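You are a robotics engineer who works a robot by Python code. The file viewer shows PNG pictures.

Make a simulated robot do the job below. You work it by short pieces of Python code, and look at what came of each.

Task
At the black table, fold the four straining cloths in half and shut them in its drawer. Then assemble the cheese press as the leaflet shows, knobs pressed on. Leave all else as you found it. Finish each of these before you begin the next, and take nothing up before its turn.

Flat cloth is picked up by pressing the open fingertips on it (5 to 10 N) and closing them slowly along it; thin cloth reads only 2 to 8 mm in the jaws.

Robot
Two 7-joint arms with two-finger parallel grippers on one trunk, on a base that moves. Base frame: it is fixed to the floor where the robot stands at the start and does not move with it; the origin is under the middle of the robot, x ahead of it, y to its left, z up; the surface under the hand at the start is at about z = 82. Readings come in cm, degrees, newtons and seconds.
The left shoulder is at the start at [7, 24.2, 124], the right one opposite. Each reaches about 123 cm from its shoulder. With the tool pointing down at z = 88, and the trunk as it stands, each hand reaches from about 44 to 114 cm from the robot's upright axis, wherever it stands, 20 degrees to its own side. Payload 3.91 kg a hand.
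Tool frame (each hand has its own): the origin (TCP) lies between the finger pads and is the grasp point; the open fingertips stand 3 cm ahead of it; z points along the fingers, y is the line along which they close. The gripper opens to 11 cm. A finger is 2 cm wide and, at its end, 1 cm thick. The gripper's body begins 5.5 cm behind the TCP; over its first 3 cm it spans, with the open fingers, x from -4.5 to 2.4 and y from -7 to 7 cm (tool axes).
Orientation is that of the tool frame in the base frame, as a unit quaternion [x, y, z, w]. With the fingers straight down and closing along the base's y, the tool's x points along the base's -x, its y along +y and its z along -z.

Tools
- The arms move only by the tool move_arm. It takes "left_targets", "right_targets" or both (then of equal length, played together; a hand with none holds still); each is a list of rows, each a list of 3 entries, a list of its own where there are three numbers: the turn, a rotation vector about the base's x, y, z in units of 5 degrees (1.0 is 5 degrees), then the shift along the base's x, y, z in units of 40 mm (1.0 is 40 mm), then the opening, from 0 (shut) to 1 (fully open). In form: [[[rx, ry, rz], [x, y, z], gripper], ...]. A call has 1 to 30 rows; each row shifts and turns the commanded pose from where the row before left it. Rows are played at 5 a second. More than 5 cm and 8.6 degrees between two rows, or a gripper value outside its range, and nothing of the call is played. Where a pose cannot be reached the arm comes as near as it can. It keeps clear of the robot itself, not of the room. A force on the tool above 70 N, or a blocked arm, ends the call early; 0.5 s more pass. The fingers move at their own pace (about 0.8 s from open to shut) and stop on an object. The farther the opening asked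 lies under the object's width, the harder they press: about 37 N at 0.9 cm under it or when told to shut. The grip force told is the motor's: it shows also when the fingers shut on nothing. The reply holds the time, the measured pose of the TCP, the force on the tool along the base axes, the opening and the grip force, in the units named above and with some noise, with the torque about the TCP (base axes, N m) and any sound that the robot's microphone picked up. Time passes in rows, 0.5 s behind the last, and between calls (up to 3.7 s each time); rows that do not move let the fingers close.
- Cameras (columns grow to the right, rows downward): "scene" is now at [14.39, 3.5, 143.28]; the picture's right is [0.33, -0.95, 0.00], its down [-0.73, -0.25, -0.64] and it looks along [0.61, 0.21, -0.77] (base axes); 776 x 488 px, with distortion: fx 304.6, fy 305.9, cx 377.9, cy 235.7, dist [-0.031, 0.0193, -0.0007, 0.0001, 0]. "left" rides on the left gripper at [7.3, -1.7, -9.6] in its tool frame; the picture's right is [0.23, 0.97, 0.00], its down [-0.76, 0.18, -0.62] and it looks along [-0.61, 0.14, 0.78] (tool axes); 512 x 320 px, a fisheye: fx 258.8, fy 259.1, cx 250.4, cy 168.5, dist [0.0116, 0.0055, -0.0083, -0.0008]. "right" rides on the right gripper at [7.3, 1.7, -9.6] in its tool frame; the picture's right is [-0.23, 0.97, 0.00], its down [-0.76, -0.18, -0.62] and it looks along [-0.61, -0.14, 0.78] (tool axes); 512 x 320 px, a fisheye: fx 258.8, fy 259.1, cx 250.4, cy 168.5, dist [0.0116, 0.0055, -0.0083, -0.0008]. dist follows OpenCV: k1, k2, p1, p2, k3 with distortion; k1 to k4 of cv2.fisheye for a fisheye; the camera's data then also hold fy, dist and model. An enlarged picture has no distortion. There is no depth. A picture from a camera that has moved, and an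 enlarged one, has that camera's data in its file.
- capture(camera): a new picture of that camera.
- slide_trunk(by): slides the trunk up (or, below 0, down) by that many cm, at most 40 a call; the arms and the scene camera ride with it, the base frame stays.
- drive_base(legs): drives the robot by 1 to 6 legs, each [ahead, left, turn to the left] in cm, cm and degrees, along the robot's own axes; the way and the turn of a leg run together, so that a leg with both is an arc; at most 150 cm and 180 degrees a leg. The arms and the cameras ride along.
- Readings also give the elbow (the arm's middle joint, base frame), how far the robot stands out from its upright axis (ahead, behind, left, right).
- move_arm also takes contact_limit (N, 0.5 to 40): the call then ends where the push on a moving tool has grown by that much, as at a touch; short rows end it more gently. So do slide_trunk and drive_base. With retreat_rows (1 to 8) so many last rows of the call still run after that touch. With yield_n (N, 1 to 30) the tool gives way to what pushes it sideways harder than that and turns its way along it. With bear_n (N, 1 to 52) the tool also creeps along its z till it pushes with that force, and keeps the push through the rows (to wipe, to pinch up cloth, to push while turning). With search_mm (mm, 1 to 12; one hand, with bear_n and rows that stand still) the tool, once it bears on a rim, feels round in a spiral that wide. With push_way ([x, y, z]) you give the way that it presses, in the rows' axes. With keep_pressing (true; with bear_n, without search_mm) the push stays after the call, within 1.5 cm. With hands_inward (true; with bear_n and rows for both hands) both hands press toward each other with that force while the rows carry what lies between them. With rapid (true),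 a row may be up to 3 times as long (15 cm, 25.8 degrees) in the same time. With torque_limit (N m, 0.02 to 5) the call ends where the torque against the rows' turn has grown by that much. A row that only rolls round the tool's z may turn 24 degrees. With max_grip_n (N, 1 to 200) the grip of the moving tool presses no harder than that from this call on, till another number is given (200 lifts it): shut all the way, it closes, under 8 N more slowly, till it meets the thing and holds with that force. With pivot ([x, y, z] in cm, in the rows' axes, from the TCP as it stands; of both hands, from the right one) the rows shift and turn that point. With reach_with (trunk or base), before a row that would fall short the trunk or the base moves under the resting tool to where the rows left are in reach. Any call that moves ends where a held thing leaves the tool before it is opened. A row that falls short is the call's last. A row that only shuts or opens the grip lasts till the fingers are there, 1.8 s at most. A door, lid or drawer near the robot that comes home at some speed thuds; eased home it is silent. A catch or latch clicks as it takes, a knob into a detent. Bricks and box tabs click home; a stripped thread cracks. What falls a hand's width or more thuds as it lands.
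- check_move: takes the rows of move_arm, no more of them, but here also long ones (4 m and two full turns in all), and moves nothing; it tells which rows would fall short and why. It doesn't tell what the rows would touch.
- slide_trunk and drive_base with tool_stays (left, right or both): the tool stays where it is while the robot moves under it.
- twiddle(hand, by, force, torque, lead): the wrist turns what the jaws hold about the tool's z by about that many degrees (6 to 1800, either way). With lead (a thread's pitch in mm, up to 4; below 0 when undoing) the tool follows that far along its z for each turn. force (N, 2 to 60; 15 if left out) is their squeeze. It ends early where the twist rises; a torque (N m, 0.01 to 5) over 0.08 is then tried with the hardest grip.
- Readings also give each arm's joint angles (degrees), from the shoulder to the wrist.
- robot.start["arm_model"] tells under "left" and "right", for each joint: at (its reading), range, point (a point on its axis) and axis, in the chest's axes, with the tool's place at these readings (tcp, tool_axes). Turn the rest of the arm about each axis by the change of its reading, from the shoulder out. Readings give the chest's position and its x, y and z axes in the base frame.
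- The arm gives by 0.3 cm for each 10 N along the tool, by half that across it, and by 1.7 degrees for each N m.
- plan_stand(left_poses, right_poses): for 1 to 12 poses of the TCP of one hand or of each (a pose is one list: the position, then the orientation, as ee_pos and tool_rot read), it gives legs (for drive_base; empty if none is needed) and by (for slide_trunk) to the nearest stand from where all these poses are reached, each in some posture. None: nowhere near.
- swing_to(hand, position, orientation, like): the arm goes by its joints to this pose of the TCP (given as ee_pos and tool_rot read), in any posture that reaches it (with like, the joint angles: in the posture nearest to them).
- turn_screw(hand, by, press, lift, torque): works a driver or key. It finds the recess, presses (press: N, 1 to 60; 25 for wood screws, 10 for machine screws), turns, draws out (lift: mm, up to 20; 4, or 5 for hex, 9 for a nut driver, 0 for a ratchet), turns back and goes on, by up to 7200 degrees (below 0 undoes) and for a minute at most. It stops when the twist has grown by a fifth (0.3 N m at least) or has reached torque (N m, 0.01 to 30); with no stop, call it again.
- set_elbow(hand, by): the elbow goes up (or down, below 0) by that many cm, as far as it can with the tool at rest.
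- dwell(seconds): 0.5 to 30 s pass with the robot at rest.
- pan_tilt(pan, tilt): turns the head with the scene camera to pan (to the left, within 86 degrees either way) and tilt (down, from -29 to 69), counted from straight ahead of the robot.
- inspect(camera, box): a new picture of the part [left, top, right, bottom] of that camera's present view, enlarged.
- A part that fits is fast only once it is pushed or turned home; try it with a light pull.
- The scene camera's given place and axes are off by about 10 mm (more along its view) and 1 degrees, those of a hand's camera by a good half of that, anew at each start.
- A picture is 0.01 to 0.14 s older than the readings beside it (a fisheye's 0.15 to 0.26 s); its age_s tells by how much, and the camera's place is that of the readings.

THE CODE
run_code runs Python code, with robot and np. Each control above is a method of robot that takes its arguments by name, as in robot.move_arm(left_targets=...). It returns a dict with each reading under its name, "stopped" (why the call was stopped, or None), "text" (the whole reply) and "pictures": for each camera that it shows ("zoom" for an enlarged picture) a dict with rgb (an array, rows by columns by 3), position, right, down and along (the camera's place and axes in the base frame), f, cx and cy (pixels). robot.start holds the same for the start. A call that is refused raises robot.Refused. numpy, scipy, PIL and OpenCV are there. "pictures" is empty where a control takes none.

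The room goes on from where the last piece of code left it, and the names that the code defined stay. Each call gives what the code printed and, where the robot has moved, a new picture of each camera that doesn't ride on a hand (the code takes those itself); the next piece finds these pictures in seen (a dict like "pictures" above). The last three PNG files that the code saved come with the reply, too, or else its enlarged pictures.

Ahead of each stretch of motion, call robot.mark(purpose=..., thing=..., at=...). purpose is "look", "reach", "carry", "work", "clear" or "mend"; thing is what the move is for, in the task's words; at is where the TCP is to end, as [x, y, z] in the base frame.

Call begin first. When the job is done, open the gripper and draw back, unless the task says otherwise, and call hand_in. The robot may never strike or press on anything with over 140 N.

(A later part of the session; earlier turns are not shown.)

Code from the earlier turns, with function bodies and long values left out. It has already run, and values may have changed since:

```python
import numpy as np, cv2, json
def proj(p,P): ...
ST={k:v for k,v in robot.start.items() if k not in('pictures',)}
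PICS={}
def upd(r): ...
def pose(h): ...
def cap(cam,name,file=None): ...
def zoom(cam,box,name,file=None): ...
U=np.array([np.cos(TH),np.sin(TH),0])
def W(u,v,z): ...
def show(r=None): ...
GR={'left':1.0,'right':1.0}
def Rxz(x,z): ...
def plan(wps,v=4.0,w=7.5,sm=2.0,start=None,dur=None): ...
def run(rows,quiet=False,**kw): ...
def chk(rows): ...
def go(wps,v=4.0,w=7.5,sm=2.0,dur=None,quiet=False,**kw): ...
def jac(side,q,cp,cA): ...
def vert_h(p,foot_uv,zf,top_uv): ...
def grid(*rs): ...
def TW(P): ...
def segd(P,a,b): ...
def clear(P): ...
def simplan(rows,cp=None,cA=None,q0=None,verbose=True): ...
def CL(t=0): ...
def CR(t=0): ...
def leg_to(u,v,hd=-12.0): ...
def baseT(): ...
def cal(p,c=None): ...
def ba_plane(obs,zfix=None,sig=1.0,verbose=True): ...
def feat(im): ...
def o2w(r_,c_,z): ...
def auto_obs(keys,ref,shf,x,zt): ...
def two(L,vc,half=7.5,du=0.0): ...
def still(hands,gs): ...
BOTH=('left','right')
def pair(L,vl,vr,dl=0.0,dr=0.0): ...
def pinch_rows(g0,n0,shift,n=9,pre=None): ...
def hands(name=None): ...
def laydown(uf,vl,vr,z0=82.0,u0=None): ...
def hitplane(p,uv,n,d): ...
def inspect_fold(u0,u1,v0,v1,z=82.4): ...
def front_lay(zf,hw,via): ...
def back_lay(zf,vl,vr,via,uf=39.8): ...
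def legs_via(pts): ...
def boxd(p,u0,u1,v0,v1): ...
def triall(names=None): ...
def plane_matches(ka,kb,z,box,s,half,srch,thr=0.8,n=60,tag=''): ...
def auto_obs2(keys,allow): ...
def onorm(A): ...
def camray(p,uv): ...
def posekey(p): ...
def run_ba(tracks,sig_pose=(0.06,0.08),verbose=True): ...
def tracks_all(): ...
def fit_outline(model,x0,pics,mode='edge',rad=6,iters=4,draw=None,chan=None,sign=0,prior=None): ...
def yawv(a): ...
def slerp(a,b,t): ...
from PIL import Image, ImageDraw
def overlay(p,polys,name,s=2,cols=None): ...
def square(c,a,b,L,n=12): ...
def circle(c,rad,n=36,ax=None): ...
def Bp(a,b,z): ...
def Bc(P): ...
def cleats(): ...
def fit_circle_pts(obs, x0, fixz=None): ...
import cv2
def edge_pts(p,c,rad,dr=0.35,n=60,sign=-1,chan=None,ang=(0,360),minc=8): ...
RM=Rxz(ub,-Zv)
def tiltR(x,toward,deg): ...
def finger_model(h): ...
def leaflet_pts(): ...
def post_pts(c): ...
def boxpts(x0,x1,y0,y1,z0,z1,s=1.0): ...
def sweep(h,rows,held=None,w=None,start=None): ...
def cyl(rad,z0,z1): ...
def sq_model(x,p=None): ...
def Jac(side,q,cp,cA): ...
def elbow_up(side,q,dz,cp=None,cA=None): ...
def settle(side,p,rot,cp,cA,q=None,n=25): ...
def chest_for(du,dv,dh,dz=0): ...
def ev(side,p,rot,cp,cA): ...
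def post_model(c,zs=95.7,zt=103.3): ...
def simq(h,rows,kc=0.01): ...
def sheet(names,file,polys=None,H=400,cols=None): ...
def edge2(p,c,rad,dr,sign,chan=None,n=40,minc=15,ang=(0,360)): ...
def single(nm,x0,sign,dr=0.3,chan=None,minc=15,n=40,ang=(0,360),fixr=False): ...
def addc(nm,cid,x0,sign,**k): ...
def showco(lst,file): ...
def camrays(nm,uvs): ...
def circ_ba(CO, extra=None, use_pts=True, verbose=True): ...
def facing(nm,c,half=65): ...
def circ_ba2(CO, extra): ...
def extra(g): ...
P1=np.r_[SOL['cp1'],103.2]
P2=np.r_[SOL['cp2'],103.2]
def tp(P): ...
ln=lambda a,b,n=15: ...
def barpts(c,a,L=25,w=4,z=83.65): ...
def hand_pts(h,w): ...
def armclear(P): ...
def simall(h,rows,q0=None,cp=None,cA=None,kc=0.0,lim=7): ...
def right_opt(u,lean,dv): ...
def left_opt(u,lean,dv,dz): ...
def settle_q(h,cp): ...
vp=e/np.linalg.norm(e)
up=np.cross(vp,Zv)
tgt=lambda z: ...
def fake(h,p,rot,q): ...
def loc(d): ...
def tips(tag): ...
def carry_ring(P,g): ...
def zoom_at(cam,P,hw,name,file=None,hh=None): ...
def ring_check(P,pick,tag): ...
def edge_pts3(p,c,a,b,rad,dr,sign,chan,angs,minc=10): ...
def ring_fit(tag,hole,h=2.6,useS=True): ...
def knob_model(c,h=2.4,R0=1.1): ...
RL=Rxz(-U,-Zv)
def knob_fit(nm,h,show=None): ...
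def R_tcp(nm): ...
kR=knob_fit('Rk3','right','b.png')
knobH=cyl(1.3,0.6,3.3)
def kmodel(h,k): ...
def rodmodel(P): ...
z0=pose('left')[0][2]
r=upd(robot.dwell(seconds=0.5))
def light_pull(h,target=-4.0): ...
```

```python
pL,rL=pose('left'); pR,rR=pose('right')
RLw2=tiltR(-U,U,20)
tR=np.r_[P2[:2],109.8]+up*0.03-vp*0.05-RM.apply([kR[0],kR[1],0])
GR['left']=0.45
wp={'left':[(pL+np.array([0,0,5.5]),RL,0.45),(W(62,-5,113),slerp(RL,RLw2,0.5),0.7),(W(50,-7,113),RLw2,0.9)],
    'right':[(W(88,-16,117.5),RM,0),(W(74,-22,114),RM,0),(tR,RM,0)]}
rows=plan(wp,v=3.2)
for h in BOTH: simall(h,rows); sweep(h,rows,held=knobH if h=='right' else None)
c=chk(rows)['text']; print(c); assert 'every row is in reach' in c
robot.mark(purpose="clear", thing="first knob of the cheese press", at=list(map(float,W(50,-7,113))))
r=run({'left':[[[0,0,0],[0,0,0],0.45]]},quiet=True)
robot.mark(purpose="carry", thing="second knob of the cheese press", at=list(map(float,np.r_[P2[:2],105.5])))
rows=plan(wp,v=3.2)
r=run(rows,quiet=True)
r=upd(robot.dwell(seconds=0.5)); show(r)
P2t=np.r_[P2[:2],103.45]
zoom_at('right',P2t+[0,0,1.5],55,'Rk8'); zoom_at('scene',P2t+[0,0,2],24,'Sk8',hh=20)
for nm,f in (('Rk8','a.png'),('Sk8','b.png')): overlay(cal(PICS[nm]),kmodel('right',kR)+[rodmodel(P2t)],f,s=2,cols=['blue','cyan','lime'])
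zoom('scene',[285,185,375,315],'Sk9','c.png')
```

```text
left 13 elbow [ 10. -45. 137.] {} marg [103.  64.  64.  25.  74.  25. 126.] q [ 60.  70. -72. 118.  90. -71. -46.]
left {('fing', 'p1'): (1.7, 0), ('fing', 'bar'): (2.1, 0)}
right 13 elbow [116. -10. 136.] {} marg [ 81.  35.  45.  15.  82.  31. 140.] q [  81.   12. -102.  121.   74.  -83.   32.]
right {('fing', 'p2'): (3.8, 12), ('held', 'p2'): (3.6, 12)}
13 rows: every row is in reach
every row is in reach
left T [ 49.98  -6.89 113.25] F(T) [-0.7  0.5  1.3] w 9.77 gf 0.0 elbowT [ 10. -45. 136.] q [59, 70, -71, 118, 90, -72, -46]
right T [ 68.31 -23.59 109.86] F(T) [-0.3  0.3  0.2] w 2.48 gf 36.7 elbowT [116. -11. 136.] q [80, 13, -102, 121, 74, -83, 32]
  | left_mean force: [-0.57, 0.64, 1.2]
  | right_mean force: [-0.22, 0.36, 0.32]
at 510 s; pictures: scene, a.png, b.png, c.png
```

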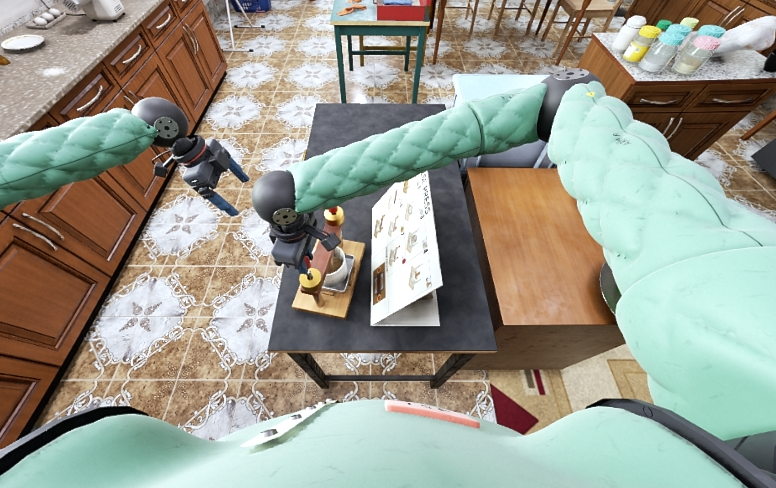

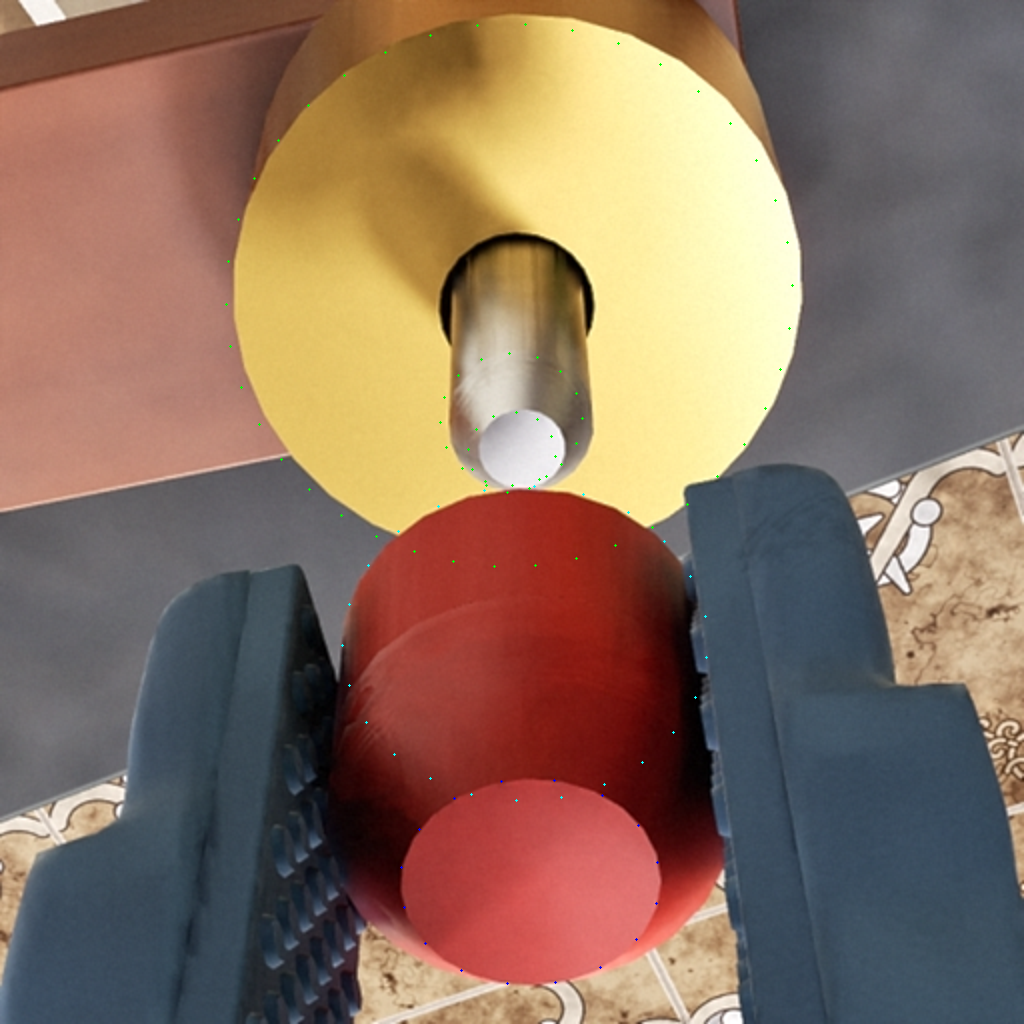

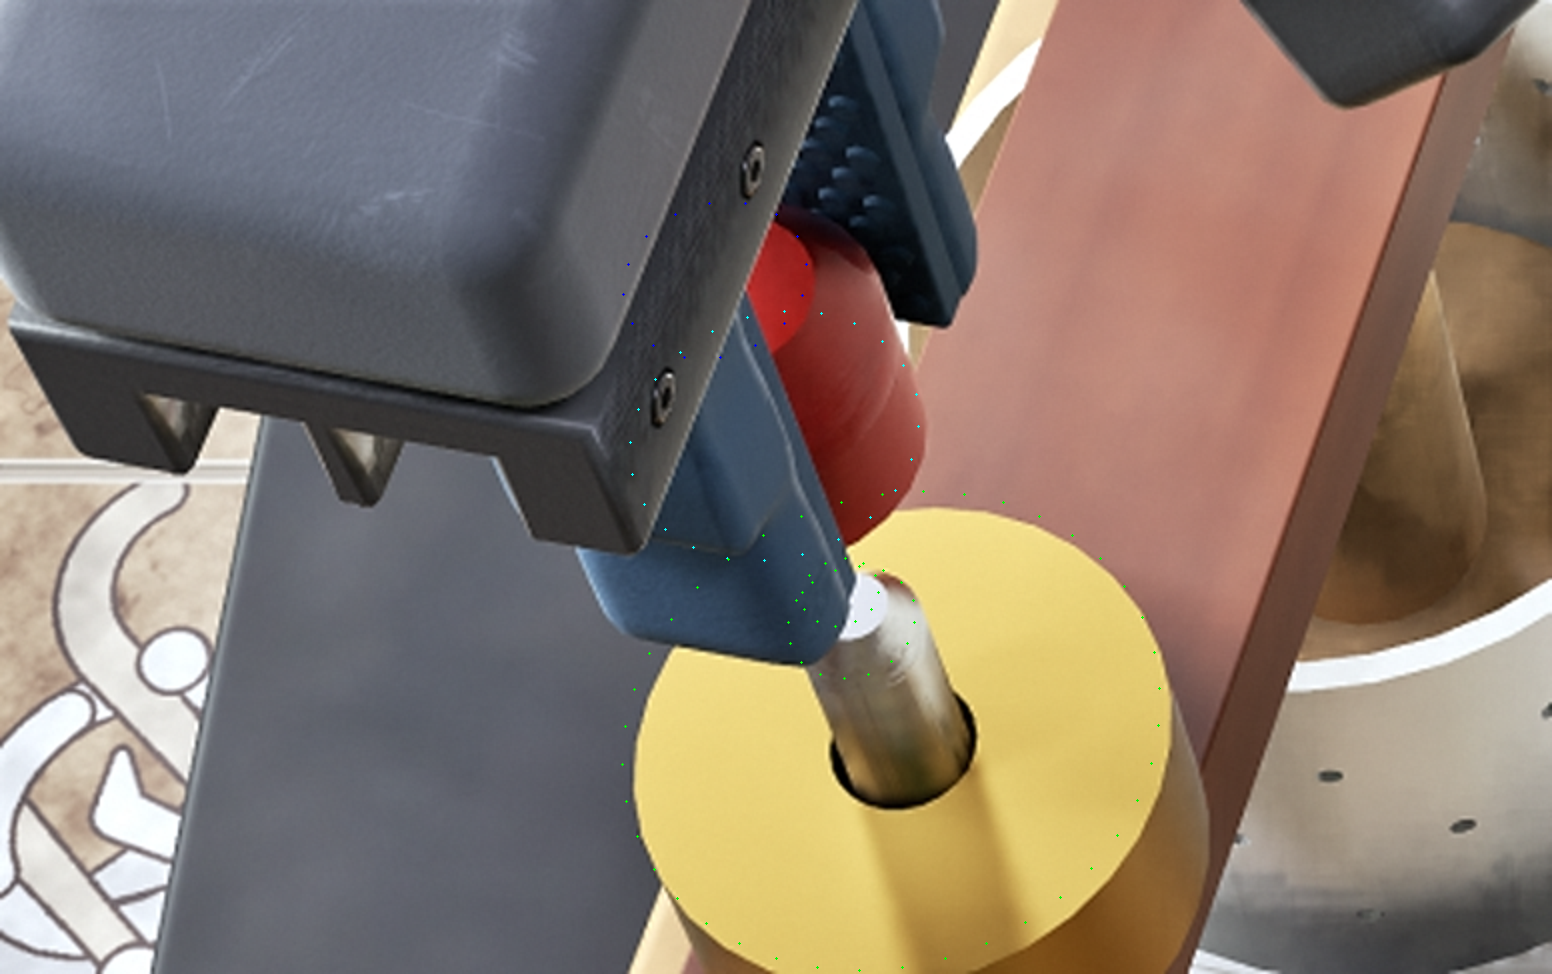

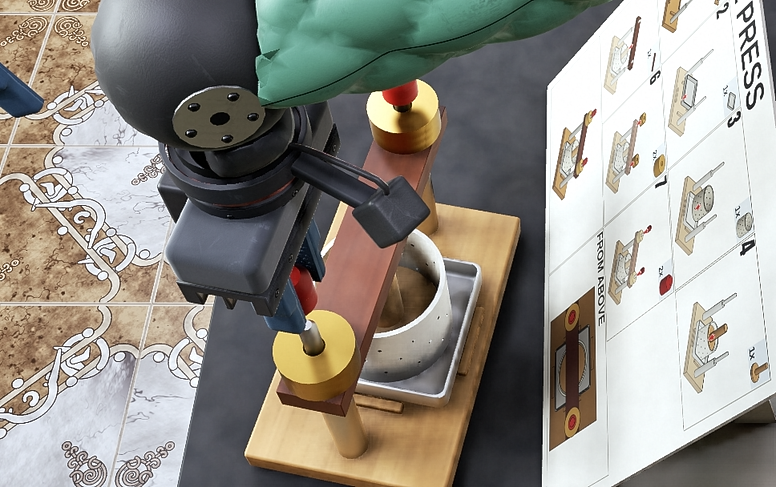

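```python
pR,rR=pose('right'); pc=pR+up*0.05-vp*0.02
robot.mark(purpose="work", thing="second knob of the cheese press", at=list(map(float,np.r_[pc[:2],105.4])))
rows=plan({'right':[(np.r_[pc[:2],107.3],RM,0),(np.r_[pc[:2],104.5],RM,0)]},v=0.4,sm=0.5)
r=run(rows,contact_limit=8); print(r.get('heard'))
z0=pose('right')[0][2]
if z0<105.9:
    r=run({'right':[[[0,0,0],[0,0,0],0.0]]*6},bear_n=30)
    print('sank',round(z0-pose('right')[0][2],2),r.get('heard'))
zoom_at('right',P2,55,'Rk9','a.png')
cap('left','Lk9','b.png')
```

```text
STOPPED: stopped in row 13 (right hand): the force on the tool changed by as much as was asked; the commanded pose now lies on the row's line, as far along as the tool got
left T [ 49.98  -6.87 113.24] F(T) [-0.5  0.3  1.4] w 9.77 gf 0.0 elbowT [ 10. -45. 136.] q [59, 70, -71, 118, 90, -72, -46]
right T [ 68.38 -23.62 105.5 ] F(T) [-0.2  0.2  2. ] w 2.48 gf 37.5 elbowT [116. -11. 134.] q [78, 13, -105, 119, 71, -80, 32]
  | right joints allow a turn about the tool's z of: [160.0, -210.0]
  | stopped in row 13 (right hand): the force on the tool changed by as much as was asked; the commanded pose now lies on the row's line, as far along as the tool got
None
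left T [ 50.02  -6.95 113.21] F(T) [-0.5  0.3  1.5] w 9.77 gf 0.1 elbowT [ 10. -45. 136.] q [59, 69, -71, 118, 90, -72, -46]
right T [ 68.37 -23.64 105.38] F(T) [ 0.5 -1.3 31.6] w 2.48 gf 37.2 elbowT [116. -11. 134.] q [78, 13, -105, 119, 70, -80, 31]
  | left_mean force: [-0.52, 0.51, 1.39]
  | right_mean force: [0.32, 0.48, 23.12]
  | right joints allow a turn about the tool's z of: [160.0, -210.0]
  | heard: snap
sank 0.12 snap
at 515 s; pictures: scene, a.png, b.png
```

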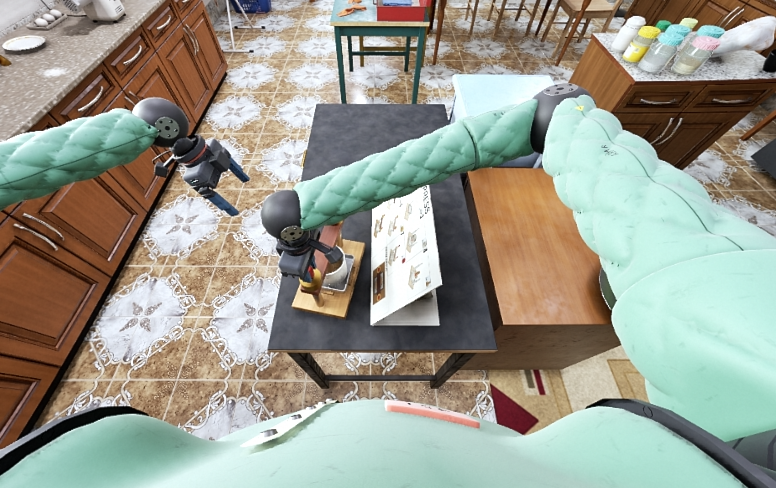

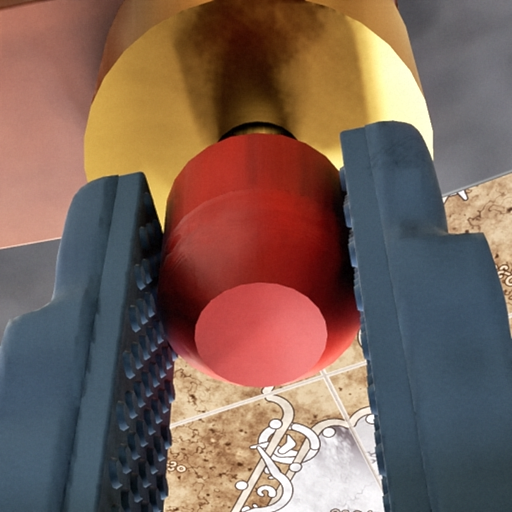

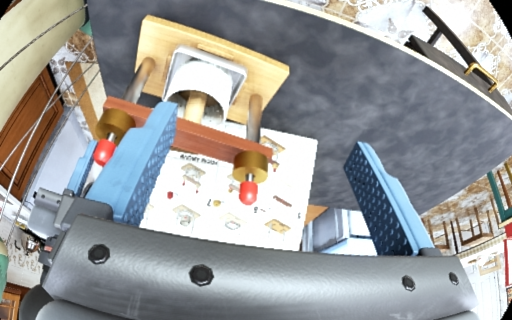

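```python
z0=pose('right')[0][2]
r=run({'right':[[[0,0,0],[0,0,0.4/4],0.0]]*3},quiet=True); print(ST['right_contact_force'],round(pose('right')[0][2]-z0,2))
for i in range(3):
    F=ST['right_contact_force'][2]
    if F<-2.8 or pose('right')[0][2]-z0>0.3: break
    dz=min((F+4)*0.035,0.4)
    r=run({'right':[[[0,0,0],[0,0,dz/4],0.0]]},quiet=True); print(round(dz,2),ST['right_contact_force'],round(pose('right')[0][2]-z0,2),r.get('heard'))
pR,rR=pose('right'); GRs=GR['right']; GR['right']=0.45
wp={'right':[(pR+np.array([0,0,6.5]),RM,0.45),(W(82,-19,118),RM,0.7),(W(108,-14,121),RM,0.9)]}
rows=plan(wp,v=3.6); simall('right',rows); sweep('right',rows); print(chk(rows)['text']); GR['right']=GRs
```

```text
[-2.5, -1.2, -2.0] 0.0
0.07 [-0.2, -0.5, -5.5] 0.0 None
right 16 elbow [154. -35. 146.] {} marg [ 78.  36.  42.  10.  79.  31. 140.] q [ 92.  62. -99. 133.  85. -83.  -8.]
right {('fing', 'p2'): (1.8, 0), ('fing', 'bar'): (2.1, 0)}
16 rows: every row is in reach
every row is in reach
at 516 s; pictures: scene
```

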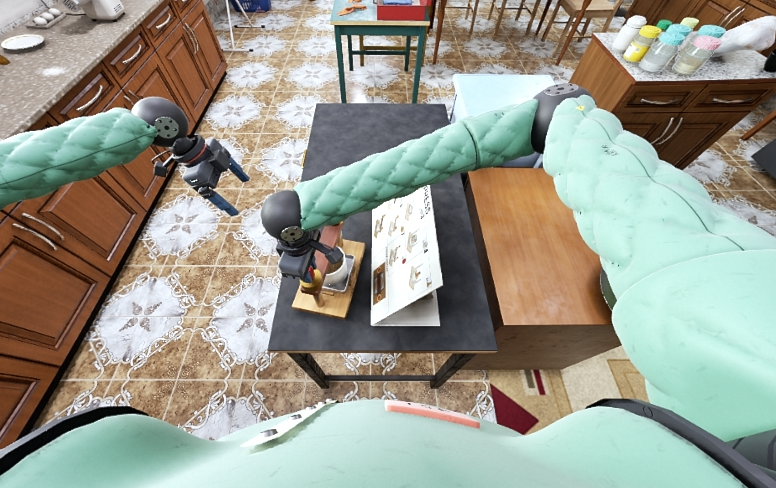

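```python
robot.mark(purpose="clear", thing="second knob of the cheese press", at=list(map(float,W(108,-14,121))))
r=run({'right':[[[0,0,0],[0,0,0],0.45]]},quiet=True); GR['right']=0.45
r=go(wp,v=3.6)
zoom('scene',[280,185,450,335],'Sfin','a.png')
zoom('left',[85,10,305,230],'Lfin','b.png')
cap('left','Lfin2','c.png')
```

```text
left T [ 50.06  -6.87 113.21] F(T) [-0.3  0.9  1.2] w 9.77 gf 0.0 elbowT [ 10. -45. 136.] q [59, 70, -71, 118, 90, -72, -46]
right T [108.05 -14.   121.2 ] F(T) [-0.4  0.5  0.7] w 9.87 gf 0.1 elbowT [154. -34. 146.] q [91, 62, -99, 133, 85, -84, -7]
  | right joints allow a turn about the tool's z of: [180.0, -160.0]
at 521 s; pictures: scene, a.png, b.png, c.png
```

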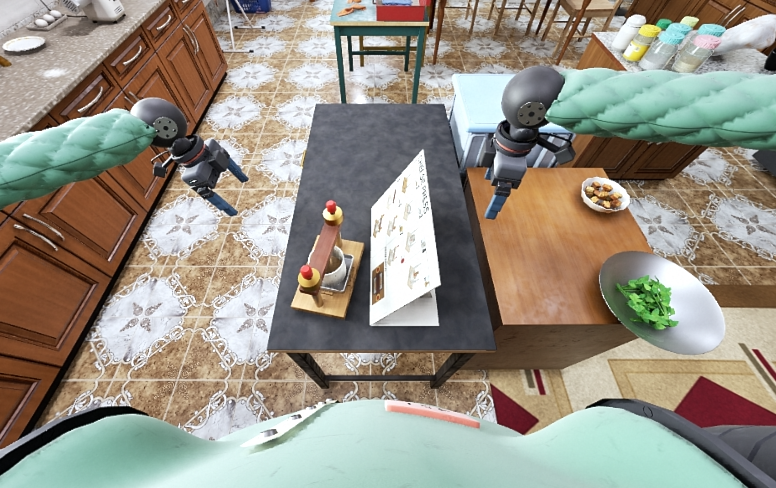

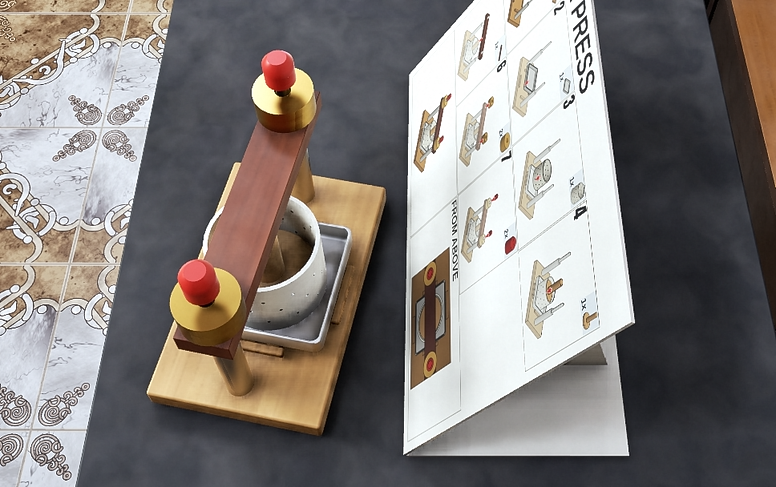

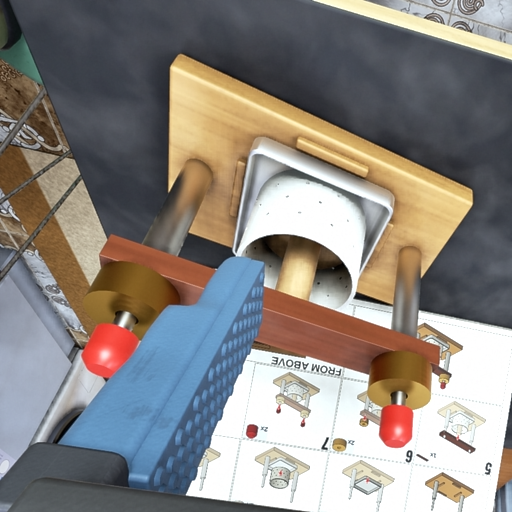

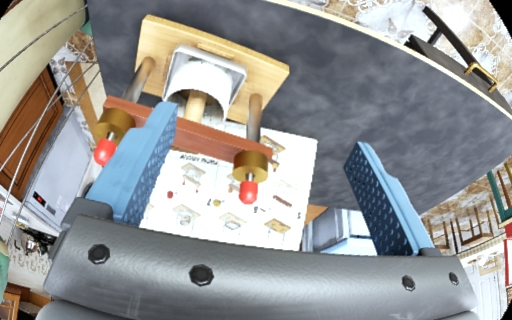

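```python
zoom('scene',[355,140,455,335],'Sleaf')
zoom('scene',[365,190,405,310],'Sleaf2')
p=cal(PICS['Sleaf2'])
# rectify the leaflet's lower row
vs=np.linspace(13,-29.5,1300); ts=np.linspace(0.42,0,390)
Pg=np.array([[W(83+15.0*t,v,82.1+26.3*t) for v in vs[::13]] for t in ts[::13]])
uv=np.array([[np.ravel(proj(p,x)) for x in row] for row in Pg]).astype(np.float32)
uv=cv2.resize(uv,(1300,390),interpolation=cv2.INTER_LINEAR)
Image.fromarray(cv2.remap(p['rgb'],uv[...,0],uv[...,1],cv2.INTER_CUBIC)).save('a.png')
zoom('scene',[270,110,340,200],'Sdr','b.png')
zoom('left',[400,0,511,110],'Ldr','c.png')
```

```text
at 521 s; pictures: a.png, b.png, c.png
```

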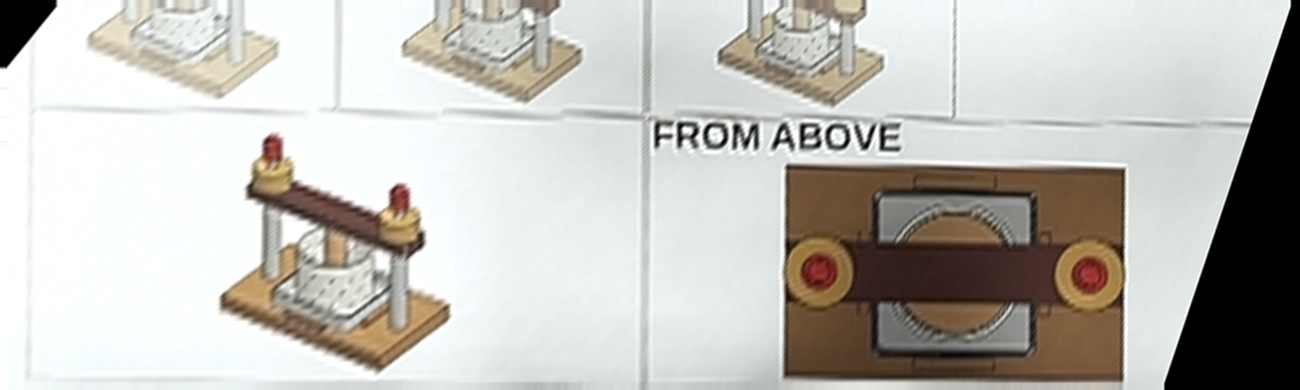

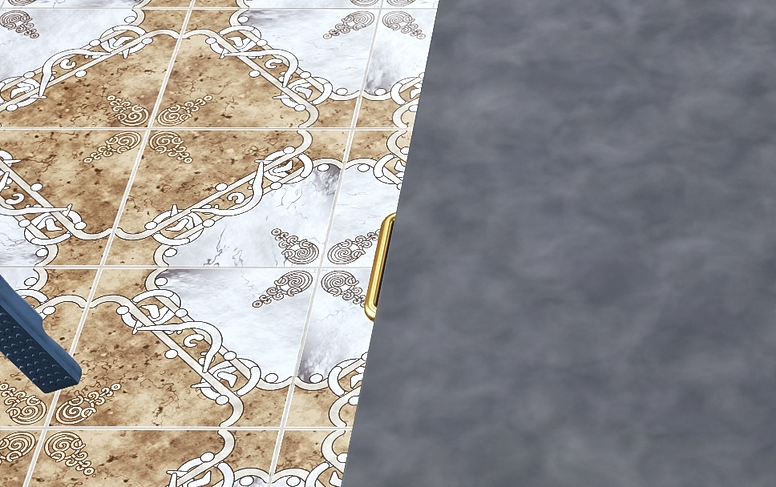

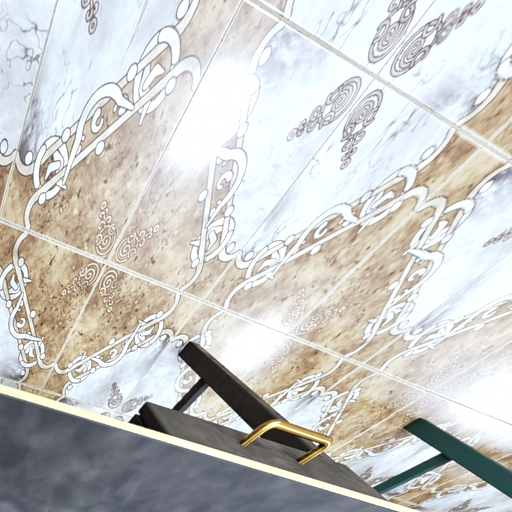

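Request:
hand_in()

```text
Handed in.
```

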